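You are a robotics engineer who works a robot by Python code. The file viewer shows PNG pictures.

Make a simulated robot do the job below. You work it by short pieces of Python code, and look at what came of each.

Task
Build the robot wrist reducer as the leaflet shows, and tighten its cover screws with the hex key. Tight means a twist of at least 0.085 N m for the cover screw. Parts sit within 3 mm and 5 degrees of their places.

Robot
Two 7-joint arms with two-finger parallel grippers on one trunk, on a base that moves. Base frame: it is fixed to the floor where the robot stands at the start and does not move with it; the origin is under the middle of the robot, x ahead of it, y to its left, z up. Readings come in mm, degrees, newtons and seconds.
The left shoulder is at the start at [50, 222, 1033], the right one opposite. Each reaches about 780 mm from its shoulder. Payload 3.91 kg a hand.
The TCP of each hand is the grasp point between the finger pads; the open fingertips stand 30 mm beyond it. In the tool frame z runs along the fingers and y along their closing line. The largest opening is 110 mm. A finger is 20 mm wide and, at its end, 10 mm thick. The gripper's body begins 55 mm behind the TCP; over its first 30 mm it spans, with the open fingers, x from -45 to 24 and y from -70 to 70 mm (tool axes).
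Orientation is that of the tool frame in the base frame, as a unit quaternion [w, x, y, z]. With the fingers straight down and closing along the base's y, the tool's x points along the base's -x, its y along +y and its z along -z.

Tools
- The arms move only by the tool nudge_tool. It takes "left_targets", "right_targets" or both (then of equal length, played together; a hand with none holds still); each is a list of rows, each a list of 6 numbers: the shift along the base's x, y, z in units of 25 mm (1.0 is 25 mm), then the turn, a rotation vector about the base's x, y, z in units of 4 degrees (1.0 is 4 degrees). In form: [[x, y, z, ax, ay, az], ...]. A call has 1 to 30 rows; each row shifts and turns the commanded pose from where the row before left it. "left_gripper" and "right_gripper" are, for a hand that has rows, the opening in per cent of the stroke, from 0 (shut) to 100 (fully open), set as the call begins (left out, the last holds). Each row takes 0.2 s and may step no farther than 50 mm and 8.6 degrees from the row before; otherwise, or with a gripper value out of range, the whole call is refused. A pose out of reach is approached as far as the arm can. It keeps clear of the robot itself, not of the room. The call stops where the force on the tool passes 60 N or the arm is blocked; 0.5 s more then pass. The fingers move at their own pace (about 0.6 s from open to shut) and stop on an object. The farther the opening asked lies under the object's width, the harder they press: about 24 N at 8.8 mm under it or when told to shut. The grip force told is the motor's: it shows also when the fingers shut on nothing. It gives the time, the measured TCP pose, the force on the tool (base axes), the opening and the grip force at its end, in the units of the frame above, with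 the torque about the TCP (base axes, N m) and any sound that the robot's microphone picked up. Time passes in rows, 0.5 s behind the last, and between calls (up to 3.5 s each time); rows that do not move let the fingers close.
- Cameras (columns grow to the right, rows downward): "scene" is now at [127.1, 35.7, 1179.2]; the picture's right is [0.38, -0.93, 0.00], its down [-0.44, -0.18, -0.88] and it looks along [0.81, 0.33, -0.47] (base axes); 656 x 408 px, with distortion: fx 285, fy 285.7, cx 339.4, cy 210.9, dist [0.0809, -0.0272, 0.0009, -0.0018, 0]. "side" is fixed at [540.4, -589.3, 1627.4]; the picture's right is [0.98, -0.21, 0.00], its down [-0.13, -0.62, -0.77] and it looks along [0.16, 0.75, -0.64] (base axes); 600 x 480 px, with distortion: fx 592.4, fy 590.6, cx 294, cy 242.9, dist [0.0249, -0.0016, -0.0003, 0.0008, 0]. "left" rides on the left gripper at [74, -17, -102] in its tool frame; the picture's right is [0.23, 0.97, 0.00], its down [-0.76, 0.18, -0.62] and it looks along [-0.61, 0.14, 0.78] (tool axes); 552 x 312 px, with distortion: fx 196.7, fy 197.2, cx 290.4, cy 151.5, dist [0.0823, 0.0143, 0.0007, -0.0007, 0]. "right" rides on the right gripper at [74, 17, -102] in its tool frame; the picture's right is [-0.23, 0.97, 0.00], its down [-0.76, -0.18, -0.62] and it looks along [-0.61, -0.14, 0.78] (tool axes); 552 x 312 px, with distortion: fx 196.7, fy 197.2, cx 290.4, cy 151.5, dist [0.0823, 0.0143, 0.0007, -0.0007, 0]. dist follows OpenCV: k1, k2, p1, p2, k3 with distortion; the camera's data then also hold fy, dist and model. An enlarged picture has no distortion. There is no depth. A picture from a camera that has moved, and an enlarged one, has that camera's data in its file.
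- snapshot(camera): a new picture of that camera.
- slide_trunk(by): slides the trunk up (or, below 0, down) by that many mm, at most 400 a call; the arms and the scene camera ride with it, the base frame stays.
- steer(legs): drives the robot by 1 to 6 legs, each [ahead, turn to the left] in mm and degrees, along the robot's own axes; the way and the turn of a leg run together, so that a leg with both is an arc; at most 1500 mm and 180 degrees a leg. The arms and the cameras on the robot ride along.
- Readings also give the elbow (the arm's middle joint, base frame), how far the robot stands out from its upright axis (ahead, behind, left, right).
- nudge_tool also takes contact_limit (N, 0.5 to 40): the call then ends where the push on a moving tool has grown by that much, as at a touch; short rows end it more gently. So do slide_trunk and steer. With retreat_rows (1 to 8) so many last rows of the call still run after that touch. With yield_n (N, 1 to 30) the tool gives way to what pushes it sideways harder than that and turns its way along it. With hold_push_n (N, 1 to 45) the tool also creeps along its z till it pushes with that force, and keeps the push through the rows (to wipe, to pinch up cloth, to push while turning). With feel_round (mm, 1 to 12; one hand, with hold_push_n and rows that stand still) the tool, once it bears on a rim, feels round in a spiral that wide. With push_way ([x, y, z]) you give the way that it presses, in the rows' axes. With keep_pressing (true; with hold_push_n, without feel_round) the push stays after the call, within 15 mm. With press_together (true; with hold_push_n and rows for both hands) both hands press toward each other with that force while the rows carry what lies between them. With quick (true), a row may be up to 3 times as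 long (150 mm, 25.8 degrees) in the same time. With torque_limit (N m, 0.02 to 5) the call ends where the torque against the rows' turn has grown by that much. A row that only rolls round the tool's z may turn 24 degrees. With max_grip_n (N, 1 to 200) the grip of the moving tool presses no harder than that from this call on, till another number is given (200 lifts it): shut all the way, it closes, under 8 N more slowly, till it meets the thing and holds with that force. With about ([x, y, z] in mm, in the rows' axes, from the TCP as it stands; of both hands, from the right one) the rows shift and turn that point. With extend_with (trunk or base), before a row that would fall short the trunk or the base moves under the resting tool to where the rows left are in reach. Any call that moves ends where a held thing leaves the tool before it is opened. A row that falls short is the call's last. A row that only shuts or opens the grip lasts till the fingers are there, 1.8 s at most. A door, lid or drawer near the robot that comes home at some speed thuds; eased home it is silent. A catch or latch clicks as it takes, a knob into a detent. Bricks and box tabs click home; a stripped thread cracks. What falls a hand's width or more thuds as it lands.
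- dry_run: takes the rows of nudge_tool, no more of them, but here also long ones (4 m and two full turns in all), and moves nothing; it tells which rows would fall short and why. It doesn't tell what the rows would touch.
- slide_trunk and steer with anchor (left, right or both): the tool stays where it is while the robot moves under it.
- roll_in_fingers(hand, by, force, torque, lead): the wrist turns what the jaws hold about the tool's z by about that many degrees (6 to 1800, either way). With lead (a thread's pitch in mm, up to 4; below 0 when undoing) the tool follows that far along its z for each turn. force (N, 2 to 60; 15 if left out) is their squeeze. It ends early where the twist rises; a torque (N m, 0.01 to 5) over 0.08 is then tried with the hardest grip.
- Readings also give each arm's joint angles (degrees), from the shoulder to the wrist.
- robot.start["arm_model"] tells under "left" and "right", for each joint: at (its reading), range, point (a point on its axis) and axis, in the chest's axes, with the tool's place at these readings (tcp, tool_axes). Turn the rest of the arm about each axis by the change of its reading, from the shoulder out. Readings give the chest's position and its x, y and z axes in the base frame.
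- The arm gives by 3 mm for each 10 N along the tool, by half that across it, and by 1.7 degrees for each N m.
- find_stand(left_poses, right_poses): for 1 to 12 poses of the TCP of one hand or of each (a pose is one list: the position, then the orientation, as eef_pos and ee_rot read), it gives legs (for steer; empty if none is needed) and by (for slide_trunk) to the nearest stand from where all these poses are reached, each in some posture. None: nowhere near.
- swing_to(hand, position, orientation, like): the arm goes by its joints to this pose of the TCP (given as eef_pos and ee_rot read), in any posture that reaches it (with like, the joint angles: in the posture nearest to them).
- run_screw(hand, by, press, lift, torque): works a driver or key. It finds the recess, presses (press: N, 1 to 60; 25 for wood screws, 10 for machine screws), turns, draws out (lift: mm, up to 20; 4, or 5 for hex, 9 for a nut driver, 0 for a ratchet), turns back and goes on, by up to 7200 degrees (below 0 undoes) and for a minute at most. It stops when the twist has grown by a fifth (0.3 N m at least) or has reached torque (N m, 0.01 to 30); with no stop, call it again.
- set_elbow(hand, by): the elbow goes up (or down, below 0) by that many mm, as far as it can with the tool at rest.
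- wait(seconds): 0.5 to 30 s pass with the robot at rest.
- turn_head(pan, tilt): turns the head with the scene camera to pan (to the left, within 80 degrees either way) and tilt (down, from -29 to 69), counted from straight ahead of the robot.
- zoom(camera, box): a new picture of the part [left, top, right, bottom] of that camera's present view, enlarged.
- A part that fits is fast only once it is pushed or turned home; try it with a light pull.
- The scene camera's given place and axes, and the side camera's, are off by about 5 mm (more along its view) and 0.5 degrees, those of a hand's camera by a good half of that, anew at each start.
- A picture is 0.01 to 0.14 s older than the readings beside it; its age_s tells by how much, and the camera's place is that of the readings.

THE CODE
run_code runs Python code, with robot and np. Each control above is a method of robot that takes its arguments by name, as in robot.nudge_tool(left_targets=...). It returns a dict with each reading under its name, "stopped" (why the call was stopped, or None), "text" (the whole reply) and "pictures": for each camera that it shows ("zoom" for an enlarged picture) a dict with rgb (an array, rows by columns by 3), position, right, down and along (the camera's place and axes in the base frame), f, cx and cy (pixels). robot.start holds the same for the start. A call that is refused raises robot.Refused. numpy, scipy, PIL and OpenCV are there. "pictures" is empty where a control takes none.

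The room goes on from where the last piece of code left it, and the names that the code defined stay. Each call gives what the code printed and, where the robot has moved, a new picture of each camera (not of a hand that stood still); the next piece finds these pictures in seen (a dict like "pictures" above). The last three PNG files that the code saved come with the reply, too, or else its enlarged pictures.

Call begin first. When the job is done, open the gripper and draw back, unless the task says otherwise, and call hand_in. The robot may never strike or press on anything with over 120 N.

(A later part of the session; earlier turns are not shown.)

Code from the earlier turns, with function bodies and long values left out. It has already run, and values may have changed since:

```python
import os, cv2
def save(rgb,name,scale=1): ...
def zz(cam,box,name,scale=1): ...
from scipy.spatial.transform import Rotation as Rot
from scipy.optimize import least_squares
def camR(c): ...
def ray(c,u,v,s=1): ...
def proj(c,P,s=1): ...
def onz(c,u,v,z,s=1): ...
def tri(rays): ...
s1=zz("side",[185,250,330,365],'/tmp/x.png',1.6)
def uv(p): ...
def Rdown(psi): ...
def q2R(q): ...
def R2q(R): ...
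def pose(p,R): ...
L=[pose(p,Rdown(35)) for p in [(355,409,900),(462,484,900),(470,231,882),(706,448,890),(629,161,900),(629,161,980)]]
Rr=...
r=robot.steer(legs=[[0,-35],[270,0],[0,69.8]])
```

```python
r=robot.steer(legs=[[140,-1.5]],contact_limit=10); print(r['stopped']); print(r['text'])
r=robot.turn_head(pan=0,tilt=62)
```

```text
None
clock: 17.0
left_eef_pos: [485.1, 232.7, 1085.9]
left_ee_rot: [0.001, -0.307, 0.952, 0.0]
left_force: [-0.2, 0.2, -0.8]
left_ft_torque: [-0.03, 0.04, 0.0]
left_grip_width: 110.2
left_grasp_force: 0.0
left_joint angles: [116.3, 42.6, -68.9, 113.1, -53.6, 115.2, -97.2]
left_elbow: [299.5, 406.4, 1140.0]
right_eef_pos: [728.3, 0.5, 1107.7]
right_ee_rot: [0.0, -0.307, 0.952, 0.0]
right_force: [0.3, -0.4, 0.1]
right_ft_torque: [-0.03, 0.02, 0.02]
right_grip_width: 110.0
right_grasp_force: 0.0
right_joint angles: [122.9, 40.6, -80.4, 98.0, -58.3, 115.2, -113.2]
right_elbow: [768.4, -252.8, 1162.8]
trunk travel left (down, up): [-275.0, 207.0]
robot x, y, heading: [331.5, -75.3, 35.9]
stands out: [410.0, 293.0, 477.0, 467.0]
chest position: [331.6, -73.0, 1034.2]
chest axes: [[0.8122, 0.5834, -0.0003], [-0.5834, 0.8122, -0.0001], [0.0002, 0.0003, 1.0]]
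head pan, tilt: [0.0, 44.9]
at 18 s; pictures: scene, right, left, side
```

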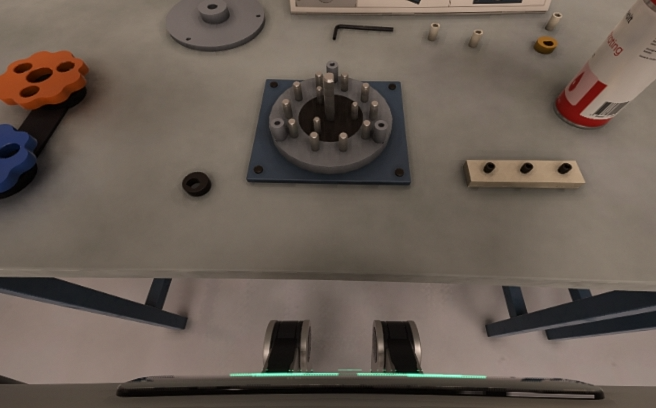

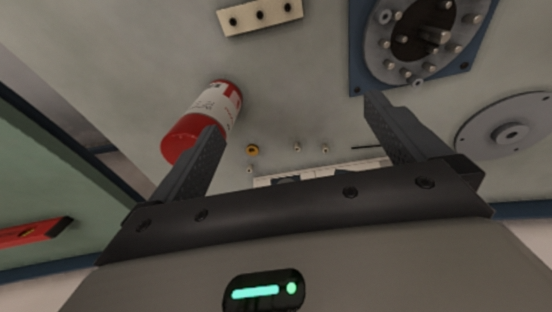

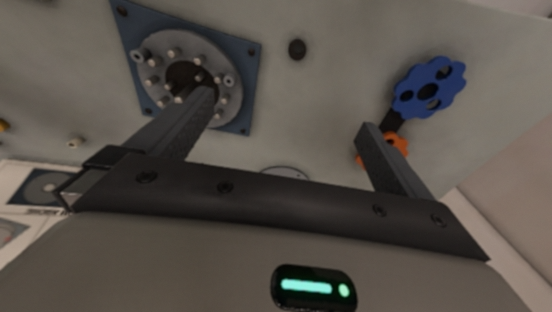

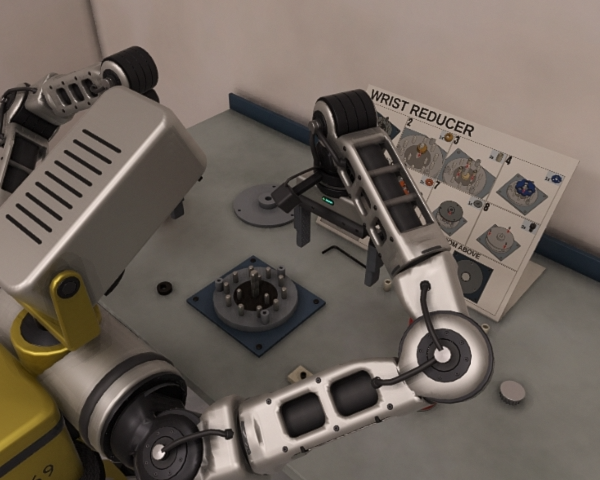

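```python
h1=zz("scene",[240,55,420,190],'a.png',1.6)
print({k:v for k,v in h1.items() if k!='rgb'})
h2=zz("scene",[160,155,235,210],'b.png',1.6)
h3=zz("scene",[500,5,590,65],'c.png',1.6)
print({k:v for k,v in h3.items() if k!='rgb'})
```

```text
{'position': array([ 417.1,  -11.5, 1130.5]), 'right': array([ 0.58, -0.81,  0.  ]), 'down': array([-0.72, -0.52, -0.47]), 'along': array([ 0.38,  0.27, -0.88]), 'f': 889.7, 'cx': 356.1, 'cy': 476.0, 'age_s': 0.104}
{'position': array([ 417.1,  -11.5, 1130.5]), 'right': array([ 0.58, -0.81,  0.  ]), 'down': array([-0.72, -0.52, -0.47]), 'along': array([ 0.38,  0.27, -0.88]), 'f': 2021.4, 'cx': -1068.9, 'cy': 1398.2, 'age_s': 0.104}
at 18 s; pictures: a.png, b.png, c.png
```

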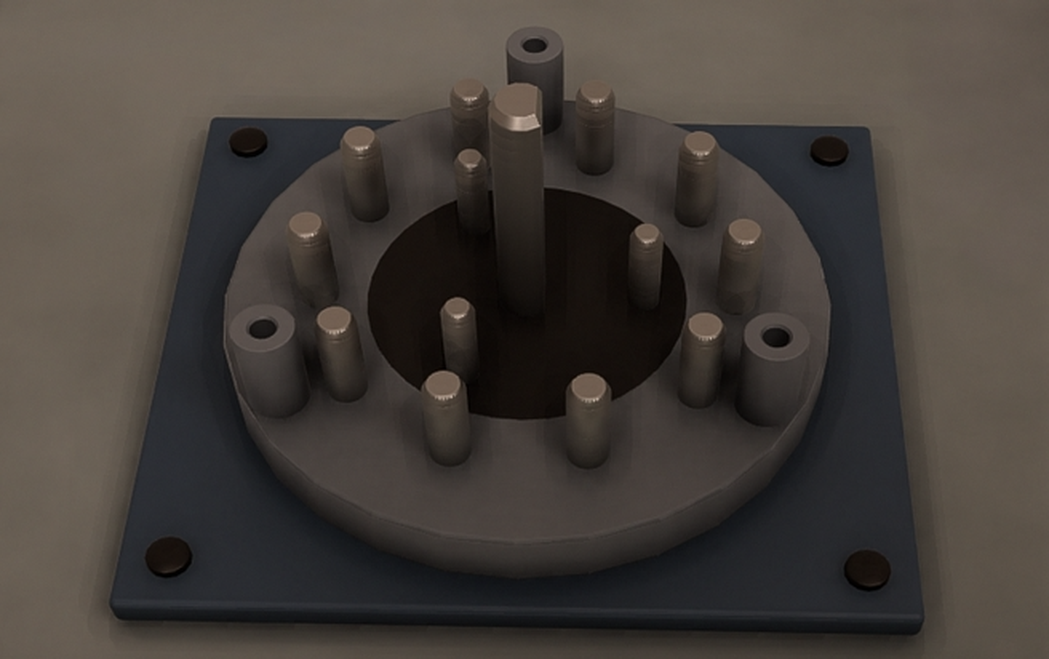

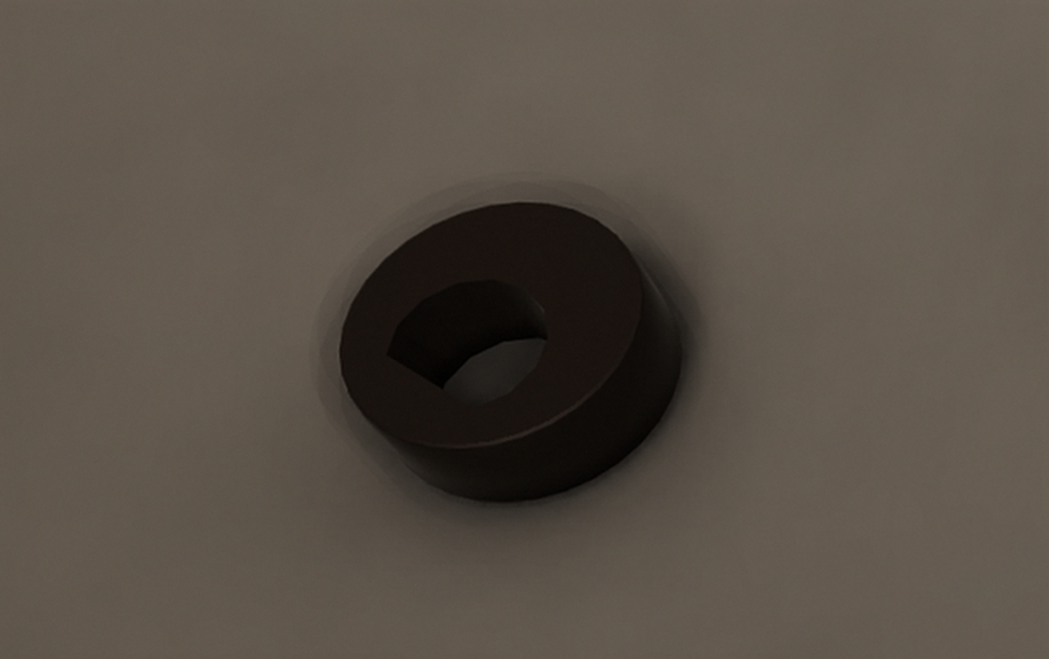

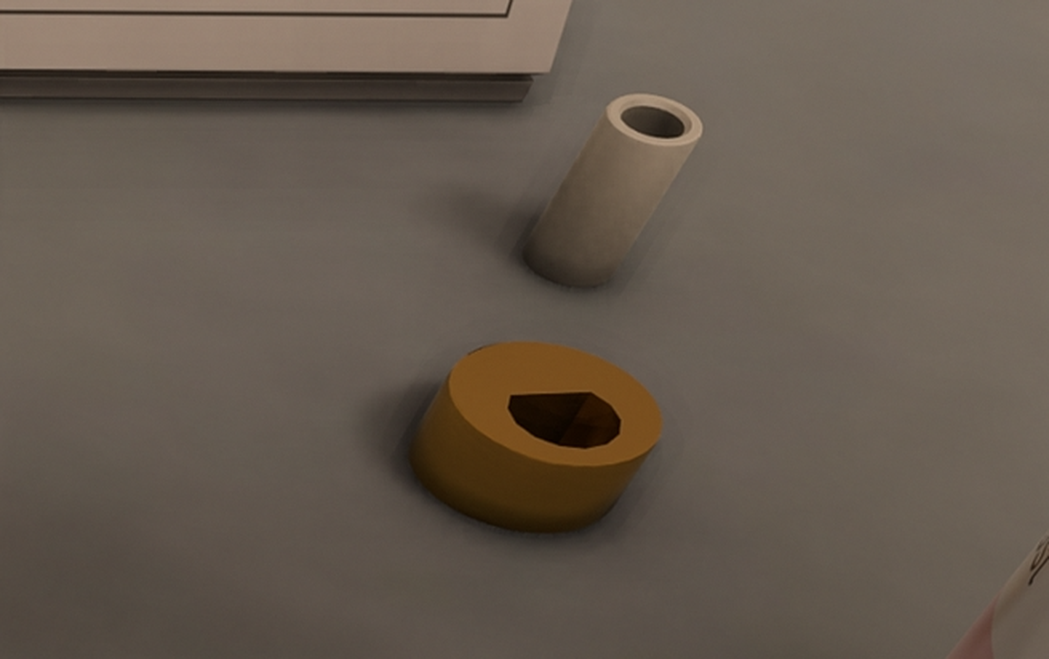

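```python
PSI=35.7
th=np.radians(PSI); U=np.array([np.cos(th),np.sin(th),0]); V=np.array([-np.sin(th),np.cos(th),0]); Z=np.array([0,0,1.])
def W(u,v,z): return u*U+v*V+z*Z
def uv(p): p=np.asarray(p,float); return np.stack([p@U,p@V,p[...,2]],-1)
def RD(yaw=0): return Rdown(PSI+yaw)
st={}
def upd(r):
    for k,v in r.items():
        if k not in('pictures',): st[k]=v
    return r
upd(robot.wait(seconds=0.5))
def P(h): return np.array(st[h+'_eef_pos'],float)
def Q(h): return q2R(st[h+'_ee_rot'])
def yawof(R):
    x=R.apply([-1,0,0]); return (np.degrees(np.arctan2(x[1],x[0]))-PSI+180)%360-180
def rep(h,extra=''):
    zt=uv(Q(h).apply([0,0,1]))
    print(h[0].upper(),'uvz',uv(P(h)),'yaw %.1f'%yawof(Q(h)),'tilt',np.degrees(zt[:2]),'F',uv(np.array(st[h+'_force'])),'T',uv(np.array(st[h+'_ft_torque'])),'w',st[h+'_grip_width'],'g',st[h+'_grasp_force'],'stop',st['stopped'],extra)
def rows_for(dp,dr,step=25,astep=6,nmin=1):
    n=int(max(nmin,np.ceil(np.linalg.norm(dp)/step-1e-6),np.ceil(np.linalg.norm(dr)/astep-1e-6)))
    return [[float(a) for a in np.r_[np.array(dp)/n/25,np.array(dr)/n/4]]]*n
def nudge(h,rows,grip=None,**kw):
    r=None
    for i in range(0,len(rows),30):
        a={h+'_targets':rows[i:i+30]}
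        if grip is not None: a[h+'_gripper']=float(grip)
        r=upd(robot.nudge_tool(**a,**kw))
        if r['stopped']: print('STOPPED',r['stopped']); break
    return r
def rel(h,duvz=(0,0,0),drot=(0,0,0),grip=None,step=25,astep=6,still=0,nmin=1,**kw):
    return nudge(h,rows_for(W(*duvz),W(*drot),step,astep,nmin)+[[0.]*6]*still,grip,**kw)
def goto(h,p=None,R=None,grip=None,step=25,astep=6,still=0,**kw):
    dp=np.zeros(3) if p is None else W(*p)-P(h)
    dr=np.zeros(3) if R is None else np.degrees((R*Q(h).inv()).as_rotvec())
    return nudge(h,rows_for(dp,dr,step,astep)+[[0.]*6]*still,grip,**kw)
def dry(h,p=None,R=None):
    dp=np.zeros(3) if p is None else W(*p)-P(h)
    dr=np.zeros(3) if R is None else np.degrees((R*Q(h).inv()).as_rotvec())
    return robot.dry_run(**{h+'_targets':rows_for(dp,dr,45,8)})['text']
rep('left');rep('right')
print(uv(np.array(st['chest position'])))
print(dry('right',(610,-240,1020),RD(0)))
print(dry('left',(600,60,1050),RD(0)))
```

```text
L uvz [ 529.31  -94.17 1086.  ] yaw 0.0 tilt [ 0.11 -0.04] F [-0.3   0.09 -0.7 ] T [0.01 0.03 0.03] w 110.2 g 0.0 stop None 
R uvz [ 591.31 -424.66 1107.9 ] yaw 0.0 tilt [0. 0.] F [ 0.17 -0.62 -0.3 ] T [0.03 0.   0.01] w 110.0 g 0.0 stop None 
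[ 226.33 -252.77 1034.2 ]
every row is in reach
every row is in reach
at 19 s; pictures: scene, side
```

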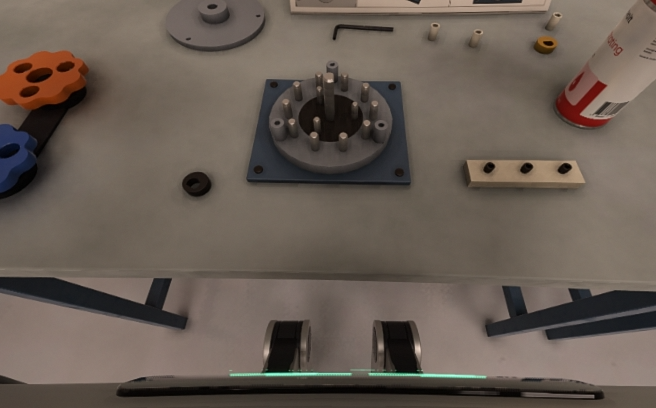

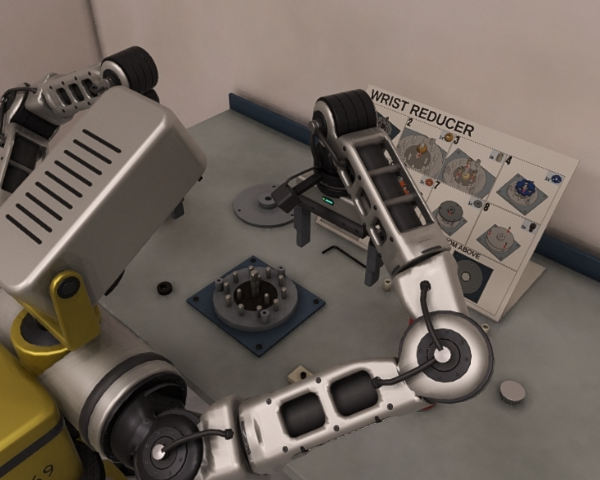

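```python
goto('left',(600,40,1050),RD(0)); rep('left')
goto('right',(610,-240,1060),RD(0)); rep('right')
goto('right',(610,-240,1000),RD(0)); rep('right'); print(st['right_joint angles'],uv(np.array(st['right_elbow'])),uv(np.array(st['chest position'])))
```

```text
L uvz [ 598.35   39.08 1048.9 ] yaw 0.2 tilt [-0.03 -0.11] F [-0.05 -0.58  0.4 ] T [-0.01  0.01  0.02] w 110.2 g 0.0 stop None 
R uvz [ 610.82 -239.68 1058.8 ] yaw 0.0 tilt [-0.14 -0.07] F [ 0.21 -0.4   0.  ] T [ 0.02 -0.02 -0.01] w 110.0 g 0.0 stop None 
R uvz [ 608.46 -238.85 1000.4 ] yaw 0.0 tilt [0. 0.] F [-0.48 -0.15 -0.7 ] T [-0.01 -0.01 -0.02] w 110.0 g 0.1 stop None 
[118.5, 12.1, -93.8, 91.6, -62.1, 91.7, -101.1] [ 535.87 -519.29 1172.  ] [ 227.07 -252.94 1033.1 ]
at 24 s; pictures: scene, right, left, side
```

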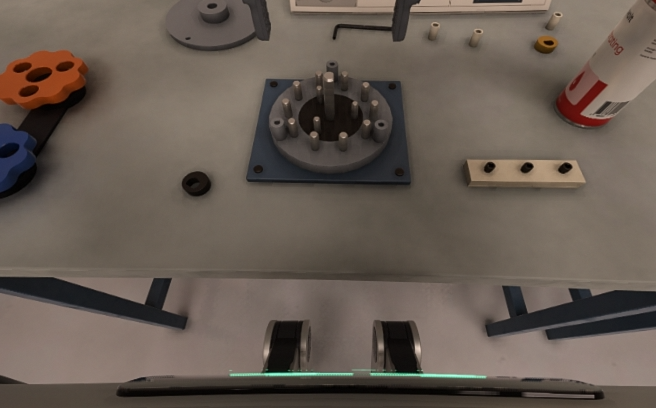

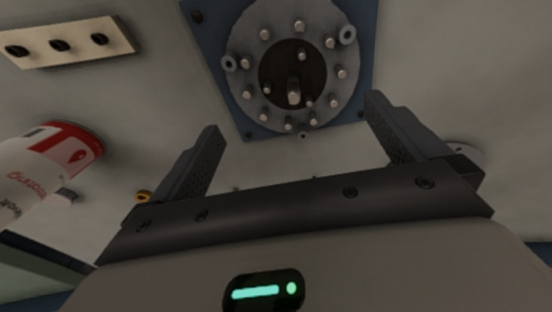

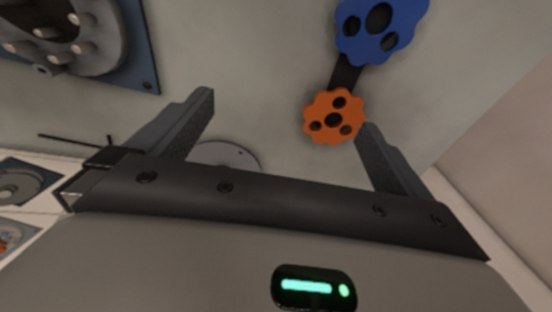

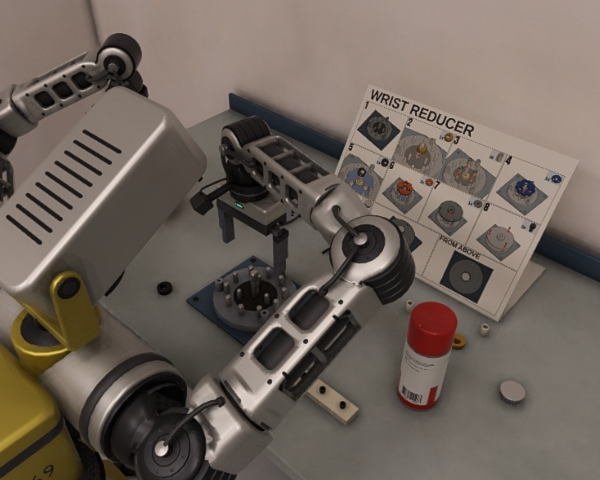

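```python
def shot(cam,box=None):
    c=(robot.zoom(camera=cam,box=[float(b) for b in box])['pictures']['zoom'] if box is not None else robot.snapshot(camera=cam)['pictures'][cam])
    c=dict(c); c['cam']=cam
    return tocam(c)
def tocam(c):
    # express camera in table frame (u,v,z)
    c=dict(c)
    for k in('position','right','down','along'): c[k]=uv(np.array(c[k],float))
    return c
H1=tocam(h1); S1=tocam(s1)
ph=np.array([(595,92),(700,141),(744,229),(705,324),(589,384),(443,381),(334,317),(305,222),(359,136),(468,89),(534,45),(777,337),(262,328),(647,233),(458,306),(470,157),(248,140),(829,149),(867,568),(168,554)],float)
ps=np.array([(634,178),(655,259),(601,337),(491,380),(369,369),(285,309),(272,226),(331,152),(436,114),(551,124),(637,119),(527,417),(224,204),(540,298),(357,267),(493,173),(449,68),(867,341),(489,640),(70,323)],float)
def pol(r,a,z): a=np.radians(np.array(a,float)); return np.c_[r*np.cos(a),r*np.sin(a),np.full(len(a),z)]
def model(m):
    cu,cv_,a0,Rp,zp,Rq,zq,aq,Ro,zo,ao,Rb,zb,ab=m
    X=np.r_[pol(Rp,a0-18-36*np.arange(10),zp),pol(Rq,aq-120*np.arange(3),zq),pol(Ro,ao-120*np.arange(3),zo),pol(Rb,ab+45-90*np.arange(4),zb)]
    return X+[cu,cv_,0]
def adj(c,x):
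    c=dict(c); R=Rot.from_rotvec(np.radians(x[3:6])).as_matrix()@camR(c)
    c['position']=np.array(c['position'])+x[:3]; c['right'],c['down'],c['along']=R.T; return c
m0=np.array([605,-235,0,48,890,62,893,0,28,888,-80,100,860,0.])
def res(x):
    X=model(x[:14])
    return np.r_[(proj(adj(H1,x[14:20]),X,1.6)-ph).ravel(),(proj(adj(S1,x[20:26]),X,1.6)-ps).ravel(),x[14:17]/5,x[17:20]/.5,x[20:23]/5,x[23:26]/.5]
o=least_squares(res,np.r_[m0,np.zeros(12)]); print(o.x[:14],o.x[14:20],o.x[20:]); print(np.std(o.fun[:80]),np.abs(o.fun[:80]).max())
M=o.x[:14].copy()
c=shot('right',[200,0,390,150]); save(c['rgb'],'a.png',1.8); print(c['rgb'].shape,c['f'])
```

```text
[ 621.14 -245.08    0.32   51.85  905.1    66.85  904.73    0.31   28.99  903.89  -89.77  109.12  873.24    0.89] [ 13.32 -10.4   -3.77  -0.18  -2.68   1.74] [-13.32  10.4    3.77  -1.68  -1.9   -0.05]
5.777075835321775 18.84667301039383
(315, 552, 3) 432.9
at 24 s; pictures: a.png
```

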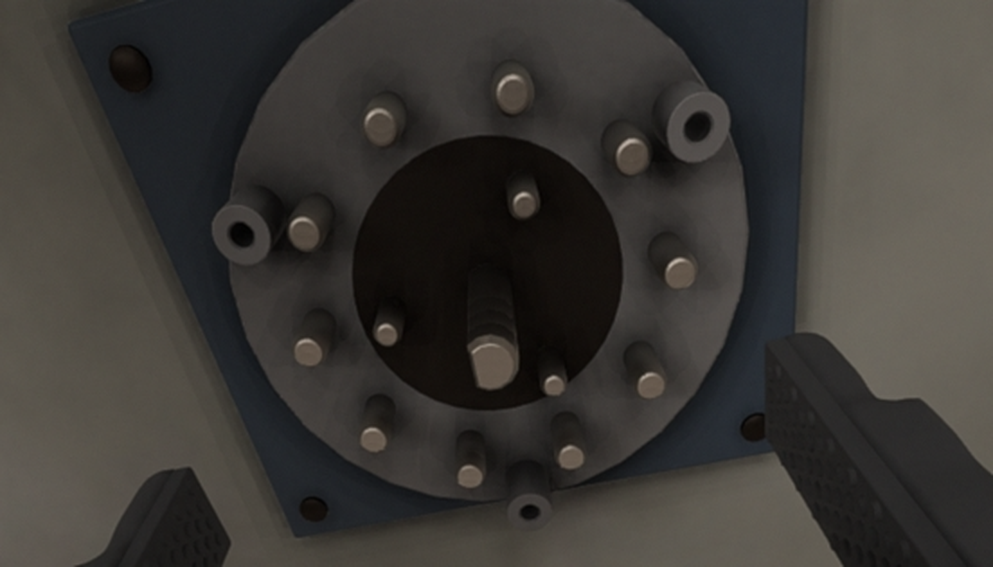

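```python
R1=c
pr=np.array([(470,475),(373,438),(308,351),(303,233),(379,124),(511,93),(632,156),(680,272),(651,384),(571,456),(529,512),(241,234),(698,124),(385,333),(523,203),(554,384),(755,427),(314,509),(130,68),(np.nan,np.nan)],float)
X0=np.array([tri([ray(H1,*a,1.6),ray(S1,*b,1.6)])[0] for a,b in zip(ph,ps)])
def res(x):
    X=x[:60].reshape(20,3); y=x[60:]
    e=np.r_[(proj(adj(H1,y[:6]),X,1.6)-ph).ravel(),(proj(adj(S1,y[6:12]),X,1.6)-ps).ravel(),np.nan_to_num(proj(adj(R1,y[12:18]),X,1.8)-pr).ravel()]
    return np.r_[e,y[:3]/5,y[3:6]/.5,y[6:9]/5,y[9:12]/.5,y[12:15]/3,y[15:18]/.3]
o=least_squares(res,np.r_[X0.ravel(),np.zeros(18)]); X=o.x[:60].reshape(20,3)
print(o.x[60:].reshape(3,6)); print(np.std(o.fun[:120]),np.abs(o.fun[:120]).max())
C=X[:10].mean(0); print(C)
for p in X: d=p-C; print('r %.2f a %.2f z %.2f'%(np.hypot(*d[:2]),np.degrees(np.arctan2(d[1],d[0])),p[2]))
```

```text
[[ 6.8   3.08 -2.14 -0.03 -0.32  0.25]
 [-0.72 -1.38  0.68 -0.27  0.33 -0.28]
 [-2.19 -0.61  0.53  0.09  0.02  0.02]]
0.38294587739024916 1.1459213170097655
[ 609.89 -237.77  891.64]
r 52.19 a -18.86 z 890.98
r 52.05 a -55.12 z 891.68
r 51.92 a -91.05 z 891.68
r 51.96 a -126.95 z 891.63
r 52.30 a -163.07 z 892.09
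r 52.07 a 161.18 z 892.10
r 51.99 a 124.87 z 891.65
r 52.04 a 88.99 z 891.71
r 51.90 a 53.09 z 891.76
r 52.27 a 16.98 z 891.08
r 67.40 a -1.06 z 891.19
r 67.03 a -120.97 z 891.24
r 67.26 a 119.22 z 891.47
r 29.21 a -91.03 z 890.26
r 29.12 a 149.47 z 890.79
r 29.17 a 28.66 z 890.26
r 108.26 a 47.74 z 857.97
r 109.31 a -49.67 z 857.02
r 109.02 a -132.41 z 857.08
r 109.30 a 130.82 z 858.55
at 24 s; pictures: none, as the robot has not moved
```

```python
from scipy import ndimage as ndi
def rect(c,ctr,half,res=0.05,gain=None):
    # top view on plane z=ctr[2]; picture up = +u, picture left = +v
    n=int(round(half/res)); g=np.arange(-n,n+1)*res
    uu,vv=np.meshgrid(ctr[0]-g,ctr[1]-g,indexing='ij')
    px=proj(c,np.c_[uu.ravel(),vv.ravel(),np.full(uu.size,ctr[2])]).reshape(2*n+1,2*n+1,2).astype(np.float32)
    return cv2.remap(np.ascontiguousarray(c['rgb']).astype(np.float32),px[...,0],px[...,1],cv2.INTER_CUBIC,borderValue=0)
def stretch(im,lo=0.5,hi=99.7,gam=0.8):
    a,b=np.percentile(im,[lo,hi]); return (np.clip((im-a)/(b-a+1e-6),0,1)**gam*255).astype(np.uint8)
def tile(ims,nc):
    h=max(i.shape[0] for i in ims); w=max(i.shape[1] for i in ims); nr=-(-len(ims)//nc)
    o=np.zeros((nr*h,nc*w,3),np.uint8)
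    for k,i in enumerate(ims): o[k//nc*h:k//nc*h+i.shape[0],k%nc*w:k%nc*w+i.shape[1]]=i
    return o
H1a=adj(H1,o.x[60:66]); S1a=adj(S1,o.x[66:72]); R1a=adj(R1,o.x[72:78])
ims=[]
for c in (H1a,S1a,R1a):
    for i in (0,4,7,10,11,13,14):
        im=stretch(rect(c,X[i],8,0.1)); cv2.circle(im,(80,80),30,(0,255,0),1); ims.append(im)
save(tile(ims,7),'a.png')
```

```text
at 24 s; pictures: a.png
```

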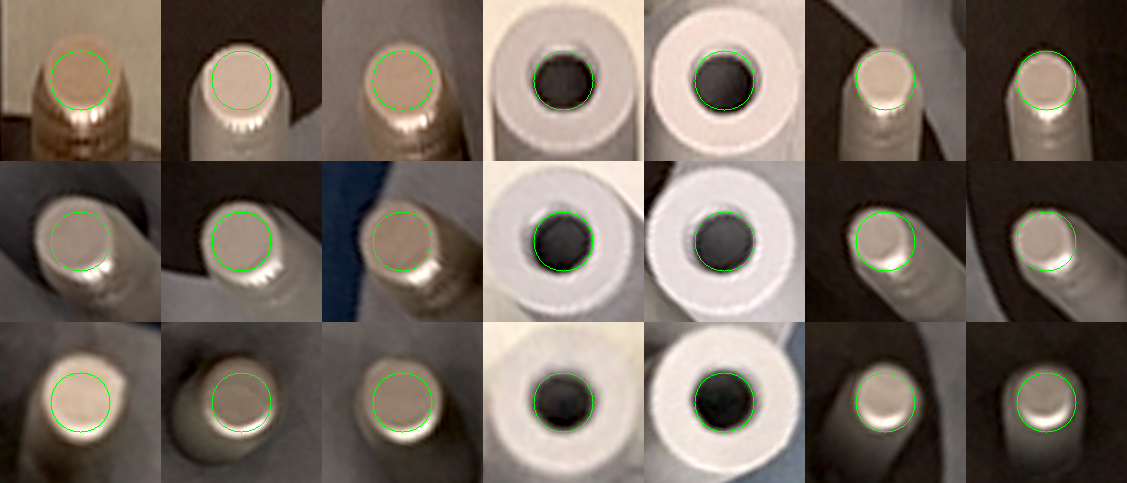

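```python
import time
CB=np.array([609.9,-237.8,891.6])
def boxfor(cam,pts,pad=4,c0=None):
    if c0 is None: c0=shot(cam)
    q=proj(c0,pts); Hh,Ww=c0['rgb'].shape[:2]
    l,t=q.min(0)-pad; r,b=q.max(0)+pad
    return [max(0,l),max(0,t),min(Ww,r),min(Hh,b)]
def look(cam,ctr,rad,dz=(0,),pad=2):
    a=np.arange(0,360,30); pts=np.concatenate([pol(rad,a,ctr[2]+d)+[ctr[0],ctr[1],0] for d in dz])
    c=shot(cam,boxfor(cam,pts,pad))
    if cam in('left','right'): c['tp']=uv(P(cam)); c['tR']=Rot.from_euler('z',-PSI,degrees=True)*Q(cam)
    return c
views=[]
t0=time.time()
for p,yaw in [((610,-240,1000),0),((650,-240,1000),0),((640,-190,1010),0),((640,-290,1010),0),((630,-260,1010),-40),((610,-270,990),-80),((630,-220,1010),35),((640,-240,1060),0),((620,-240,975),0)]:
    goto('right',p,RD(yaw),still=1); rep('right',st['right_joint angles'])
    views.append(look('right',CB,76,(0,-20)))
print(time.time()-t0)
save(tile([v['rgb'] for v in views],3),'a.png',0.8)
```

```text
R uvz [ 609.93 -241.26  999.8 ] yaw 0.0 tilt [0. 0.] F [ 0.21  0.46 -0.3 ] T [-0.02 -0.01  0.01] w 110.0 g 0.1 stop None [118.4, 12.3, -93.9, 91.5, -62.2, 91.7, -101.3]
R uvz [ 650.54 -240.27  999.2 ] yaw 0.0 tilt [0. 0.] F [-0.65  0.47  0.3 ] T [ 0.02 -0.01  0.02] w 110.0 g 0.0 stop None [117.1, 9.7, -95.9, 81.6, -63.4, 92.9, -108.8]
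R uvz [ 638.   -190.37 1011.9 ] yaw 0.0 tilt [0. 0.] F [-0.01 -0.36 -0.2 ] T [0.01 0.   0.02] w 110.0 g 0.0 stop None [117.8, 0.8, -94.0, 74.1, -62.3, 94.3, -106.6]
R uvz [ 642.86 -289.17 1009.3 ] yaw -0.4 tilt [0.14 0.07] F [1.15 0.4  0.8 ] T [0.04 0.02 0.01] w 110.0 g 0.1 stop None [118.4, 19.2, -95.1, 90.1, -63.4, 94.2, -108.8]
R uvz [ 630.25 -259.43 1011.4 ] yaw -40.1 tilt [ 0.11 -0.23] F [-0.3  -0.77  0.2 ] T [-0.01 -0.02 -0.03] w 110.0 g 0.1 stop None [123.0, 14.0, -99.6, 88.6, -58.3, 90.2, -68.0]
R uvz [ 610.62 -269.95  988.1 ] yaw -80.0 tilt [0.04 0.16] F [-0.31 -0.27 -0.3 ] T [-0.    0.05 -0.01] w 110.0 g 0.0 stop None [127.2, 16.5, -106.3, 97.4, -55.1, 82.3, -26.7]
R uvz [ 628.   -220.74 1010.3 ] yaw 35.3 tilt [-0.34  0.  ] F [-0.11 -0.66 -0.1 ] T [-0.02 -0.02  0.04] w 110.0 g 0.0 stop None [114.5, 7.4, -89.1, 82.7, -65.9, 97.0, -138.4]
R uvz [ 640.36 -240.22 1058.8 ] yaw -0.3 tilt [ 0.11 -0.04] F [-0.11  0.7  -0.8 ] T [ 0.03 -0.01  0.01] w 110.0 g 0.1 stop None [121.8, 8.6, -91.6, 76.7, -60.0, 100.0, -109.3]
R uvz [ 618.66 -238.54  976.  ] yaw 0.3 tilt [ 0.07 -0.14] F [-0.43  0.43 -0.6 ] T [0.   0.   0.01] w 110.0 g 0.0 stop None [116.4, 11.8, -96.0, 91.6, -64.4, 89.2, -102.0]
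18.53124475479126
at 39 s; pictures: scene, right, side, a.png
```

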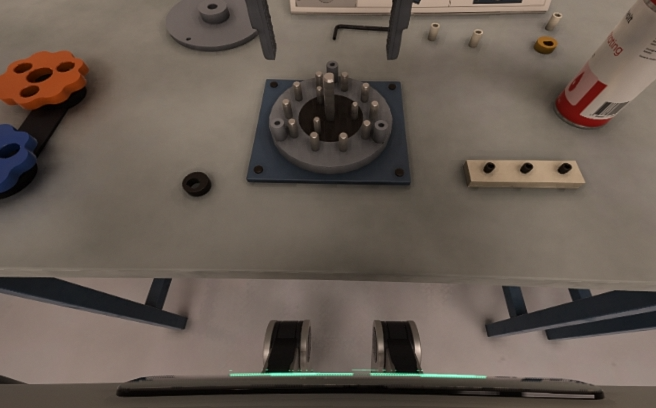

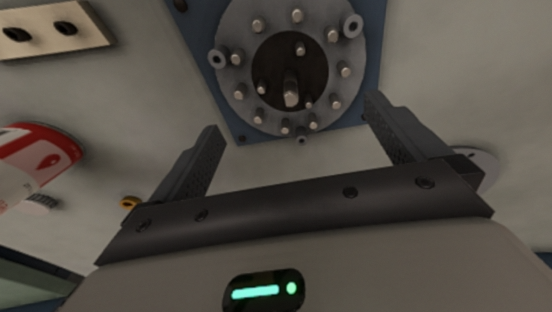

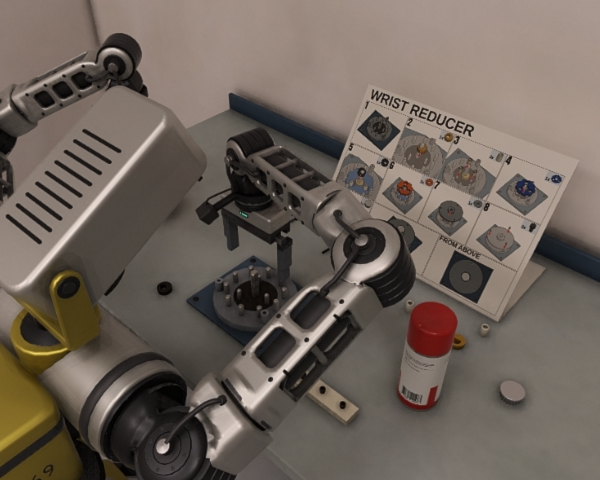

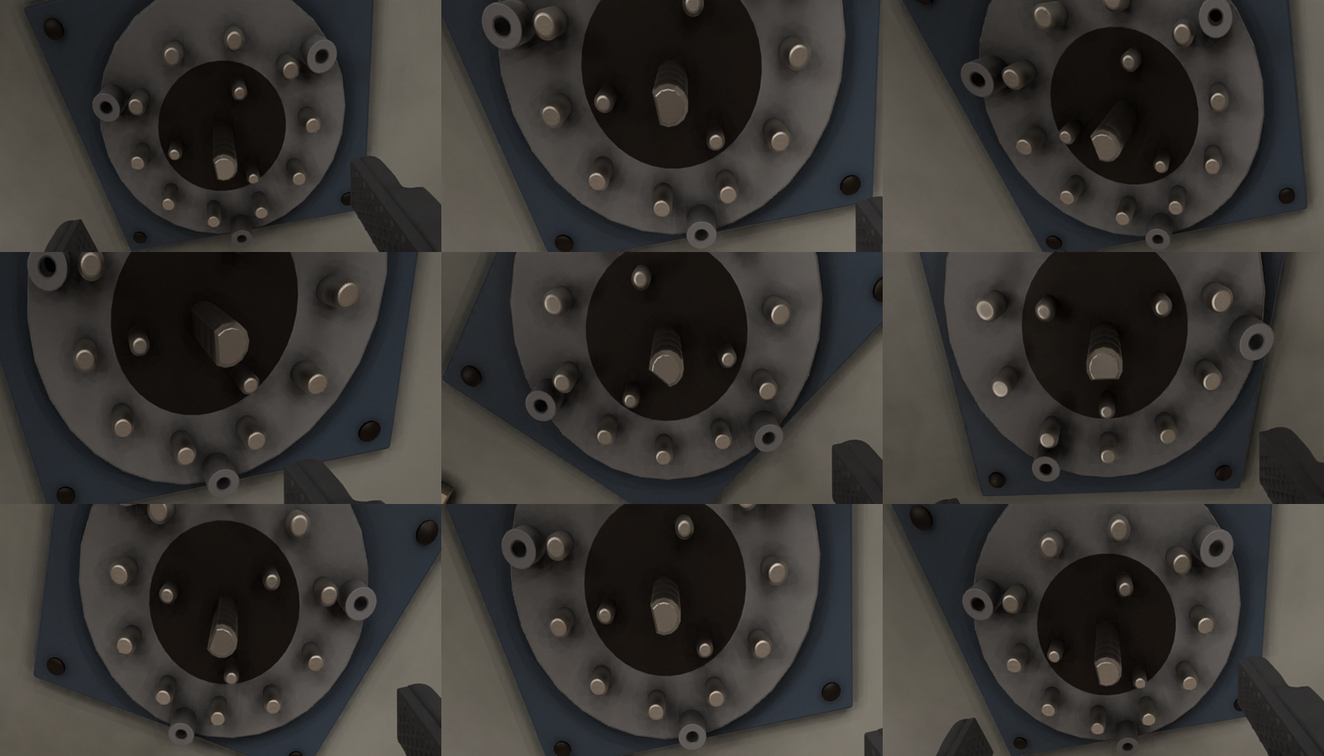

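```python
def gray(c):
    if 'g' not in c:
        c['g']=np.log(ndi.gaussian_filter(c['rgb'].astype(np.float32),(0.7,0.7,0))+12)
    return c['g']
def edges(c,pts,nrm,rng,sign=0,thr=0.03,n=41):
    # search along 3D normals; sign +1: brighter outward, -1: darker outward, 0: any (colour)
    g=gray(c); t=np.linspace(-rng,rng,n)
    q=proj(c,(pts[:,None,:]+t[None,:,None]*nrm[:,None,:]).reshape(-1,3)).reshape(len(pts),n,2)
    Hh,Ww=g.shape[:2]; inside=((q[...,0]>2)&(q[...,0]<Ww-3)&(q[...,1]>2)&(q[...,1]<Hh-3)).all(1)
    I=np.stack([ndi.map_coordinates(g[...,k],[q[...,1],q[...,0]],order=1) for k in range(3)],-1)
    I=np.exp(I); ref=I.mean((1,2),keepdims=True)
    ds=np.linalg.norm(q[:,-1]-q[:,0],axis=1)/(n-1)
    D=ndi.gaussian_filter1d(I/ref,1.2,axis=1,order=1,mode='nearest')/(ds[:,None,None]+1e-9)
    sign=np.broadcast_to(sign,len(pts))[:,None]
    Sg=np.where(sign==0,np.linalg.norm(D,axis=2)/1.732,sign*D.mean(2))
    k=Sg[:,2:-2].argmax(1)+2; i=np.arange(len(pts)); a,b,d=Sg[i,k-1],Sg[i,k],Sg[i,k+1]
    ok=inside&(b>thr)&(b>=a)&(b>=d)
    off=np.clip(0.5*(a-d)/(a-2*b+d-1e-12),-.5,.5); tt=-rng+(k+off)*2*rng/(n-1)
    pm=pts+tt[:,None]*nrm
    tang=np.cross(nrm,[0,0,1.]); vert=np.linalg.norm(tang,axis=1)<0.1; tang[vert]=[1,0,0]
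    qm=proj(c,pm); tq=proj(c,pm+0.1*tang)-qm; nq=np.c_[tq[:,1],-tq[:,0]]; nq/=np.linalg.norm(nq,axis=1,keepdims=True)+1e-12
    sc=np.linalg.norm(pm-c['position'],axis=1)/c['f']
    return dict(q=qm,n=nq*sc[:,None],ok=ok,t=tt,s=b,p=pm)
def eres(c,pts,e): return (((proj(c,pts)-e['q'])*e['n']).sum(1))[e['ok']]
def circ(ctr,r,n=32,a0=0,a1=360):
    a=np.radians(a0+(np.arange(n)+.5)*(a1-a0)/n); N=np.c_[np.cos(a),np.sin(a),np.zeros(n)]
    return np.array(ctr,float)+r*N,N
def line(p,q,n):
    p=np.array(p,float);q=np.array(q,float); t=(np.arange(n)+.5)/n; d=(q-p)/np.linalg.norm(q-p)
    return p+t[:,None]*(q-p),np.tile([d[1],-d[0],0],(n,1))
def place(parts,cu,cv_,a):
    Rz=Rot.from_euler('z',a,degrees=True).as_matrix()
    return np.concatenate([p[0][0] for p in parts])@Rz.T+[cu,cv_,0],np.concatenate([p[0][1] for p in parts])@Rz.T,np.concatenate([np.full(len(p[0][0]),p[1]) for p in parts]),np.concatenate([[p[2]]*len(p[0][0]) for p in parts])
BM=dict(cu=609.9,cv=-237.8,a=-1.0,Rq=67.2,zq=891.3,rq=7.2,rh=3.0,rd=35.2,zd=871.,bu=72.5,bv=82,zb=857.3,rb=4.3,Rh=75.3,pu=81.5,pv=91,zp=856.)
def basecurves(m):
    parts=[]
    for p in pol(m['Rq'],[0,120,240],m['zq']):
        parts.append((circ(p,m['rq'],32),0,'post')); parts.append((circ(p,m['rh'],16),1,'hole'))
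    parts.append((circ([0,0,m['zd']],m['rd'],72),1,'dark'))
    parts.append((circ([0,0,m['zd']],m['Rh'],90),0,'rim'))
    for a in(1,-1):
        for b in(1,-1): parts.append((circ([a*m['bu'],b*m['bv'],m['zb']],m['rb'],20),1,'bolt'))
    return place(parts,m['cu'],m['cv'],m['a'])
def overlay(c,pts,s=1.8,e=None,st_=True,col=(0,255,0)):
    im=cv2.resize(stretch(c['rgb']) if st_ else c['rgb'],None,fx=s,fy=s,interpolation=cv2.INTER_CUBIC)
    for q in proj(c,pts,s):
        if np.all(np.abs(q)<5000): cv2.circle(im,(int(q[0]*16),int(q[1]*16)),14,col,-1,cv2.LINE_AA,4)
    return im
pts,nr,sg,lab=basecurves(BM)
save(overlay(H1a,pts,1.6),'a.png'); save(overlay(S1a,pts,1.6),'b.png'); save(overlay(adj(views[0],o.x[72:78]),pts),'c.png')
```

```text
at 39 s; pictures: a.png, b.png, c.png
```

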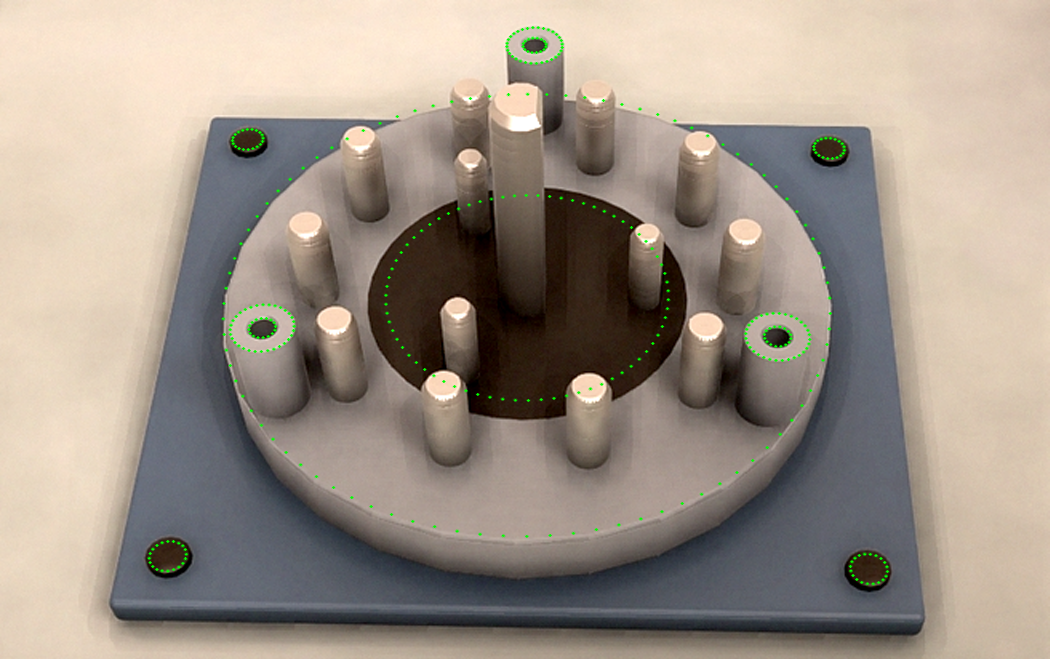

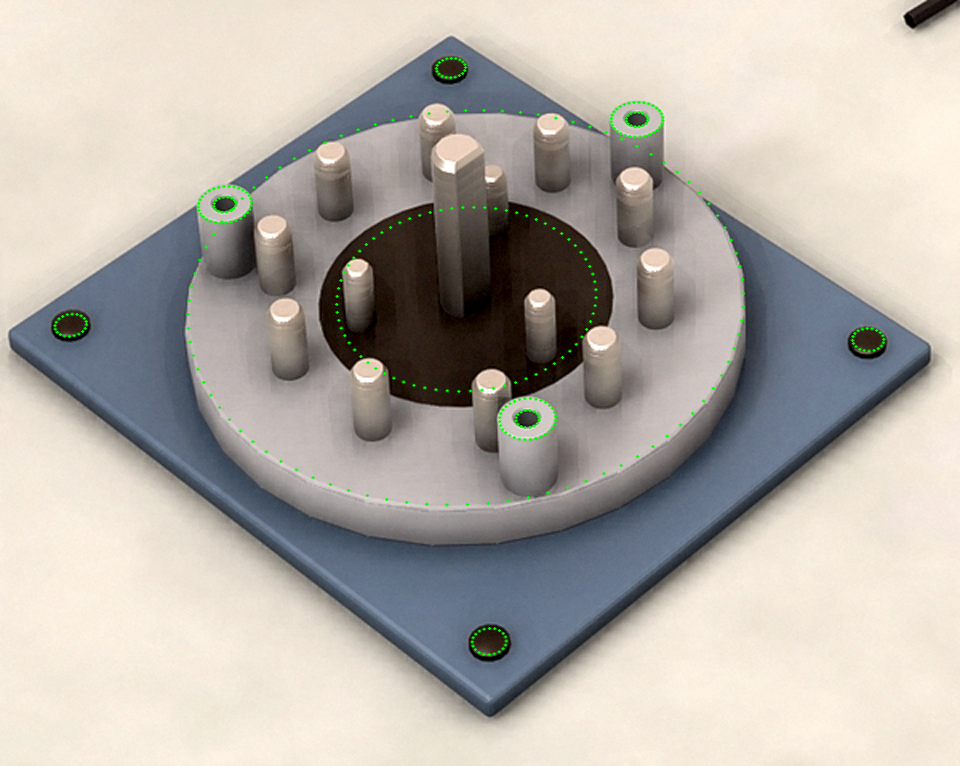

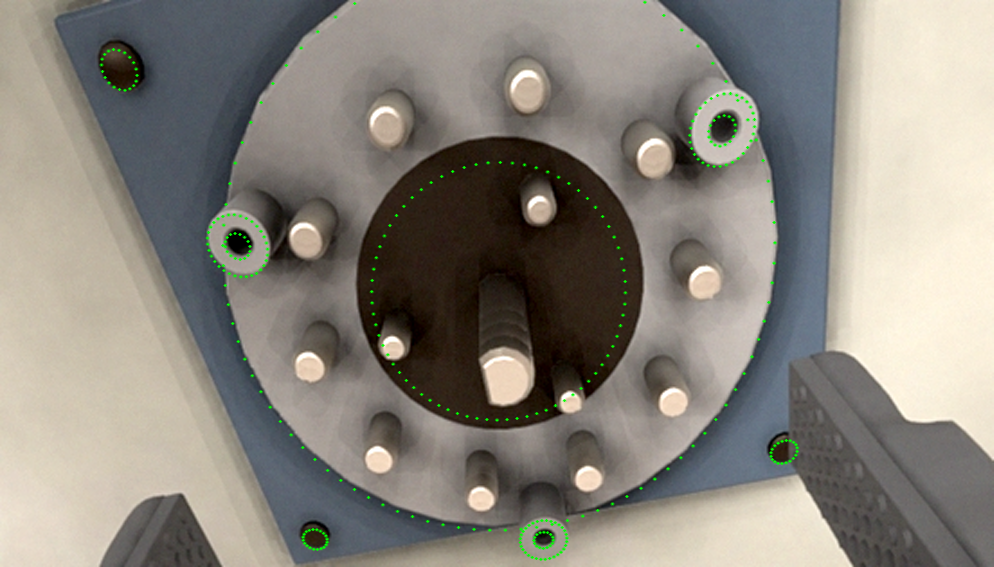

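```python
BM.update(rd=39.8,zd=869.,rb=4.9,zb=857.)
def mount(c,x):
    # correction in the camera's own frame
    c=dict(c); R=camR(c); c['position']=np.array(c['position'])+R@x[:3]
    R=R@Rot.from_rotvec(np.radians(x[3:6])).as_matrix(); c['right'],c['down'],c['along']=R.T; return c
def jig(c,x,piv):
    c=dict(c); Rr=Rot.from_rotvec(np.radians(x[3:6])).as_matrix(); R=Rr@camR(c)
    c['position']=Rr@(np.array(c['position'])-piv)+piv+x[:3]; c['right'],c['down'],c['along']=R.T
    if 'tp' in c: c['tp']=Rr@(c['tp']-piv)+piv+x[:3]; c['tR']=Rot.from_matrix(Rr)*c['tR']
    return c
for v in views+[H1a,S1a]: gray(v)
keys=['cu','cv','a','Rq','zq','rq','rh','rd','zd','bu','bv','zb','rb','Rh']
Rv=camR(R1); mr0=np.r_[Rv.T@o.x[72:75],Rv.T@o.x[75:78]]
def unpack(x):
    m=dict(BM); m.update(zip(keys,x[:14])); mr=x[14:20]
    cs=[jig(H1a,x[20:26],CB),jig(S1a,x[26:32],CB)]+[jig(mount(v,mr),x[32+6*i:38+6*i],v['tp']) for i,v in enumerate(views)]
    return m,mr,cs
x=np.r_[[BM[k] for k in keys],mr0,np.zeros(12+6*len(views))]
t0=time.time()
for rng in (3.0,2.0,1.2,0.8):
    m,mr,cs=unpack(x); pts,nr,sg,lab=basecurves(m)
    E=[edges(c,pts,nr,rng,sg) for c in cs]
    def f(x):
        m,mr,cs=unpack(x); pts=basecurves(m)[0]
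        e=np.concatenate([eres(c,pts,ee) for c,ee in zip(cs,E)])/0.25
        s=rng/0.8; e=np.sign(e)*np.sqrt(np.log1p((e/s)**2))*s*0.5
        return np.r_[e,mr[:3]/3,mr[3:]/.3,x[20:32]/np.tile([5,5,5,.5,.5,.5],2),x[32:]/np.tile([.7,.7,.7,.12,.12,.12],len(views))]
    oo=least_squares(f,x,max_nfev=12); x=oo.x
    print(rng,oo.cost,time.time()-t0)
m,mr,cs=unpack(x); print({k:round(float(v),2) for k,v in m.items()}); print(mr); print(x[20:].reshape(-1,6))
pts,nr,sg,lab=basecurves(m)
for c,e in zip(cs,E): r_=eres(c,pts,e); print(len(r_),np.median(np.abs(r_)).round(3),end=' | ')
save(tile([overlay(c,pts,1.0) for c in cs[2:8]],2),'a.png')
```

```text
3.0 1364.1286723606938 1.2648241519927979
2.0 335.1506640225657 2.427286386489868
1.2 242.99420805213816 3.662322998046875
0.8 192.57557429056558 5.3671510219573975
{'cu': 611.14, 'cv': -235.35, 'a': -1.25, 'Rq': 67.44, 'zq': 889.92, 'rq': 7.37, 'rh': 3.23, 'rd': 40.2, 'zd': 868.01, 'bu': 72.45, 'bv': 82.5, 'zb': 854.81, 'rb': 5.68, 'Rh': 75.78, 'pu': 81.5, 'pv': 91.0, 'zp': 856.0}
[ 0.69 -1.86 -1.31 -0.06  0.1   0.17]
[[-0.03  2.37 -0.17  0.11  0.2  -0.13]
 [-0.16  0.64  0.49  0.06  0.   -0.15]
 [ 0.96 -0.05  0.15  0.   -0.07  0.01]
 [-0.88 -0.39  0.55 -0.03  0.06  0.02]
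 [-1.45  0.14 -0.34 -0.03  0.1  -0.04]
 [-0.07 -0.21 -0.17  0.04  0.01 -0.08]
 [ 0.25 -0.96  0.35 -0.09  0.02  0.14]
 [ 0.65  0.29  1.5  -0.02 -0.01  0.16]
 [ 0.99  0.56 -0.54  0.08  0.01 -0.15]
 [ 0.77  0.14 -0.15  0.01 -0.05 -0.01]
 [-1.21  0.42 -1.35  0.03  0.05 -0.07]]
368 0.14 | 365 0.142 | 334 0.158 | 234 0.108 | 305 0.13 | 211 0.129 | 239 0.134 | 247 0.141 | 270 0.118 | 244 0.129 | 315 0.141 |
at 39 s; pictures: a.png
```

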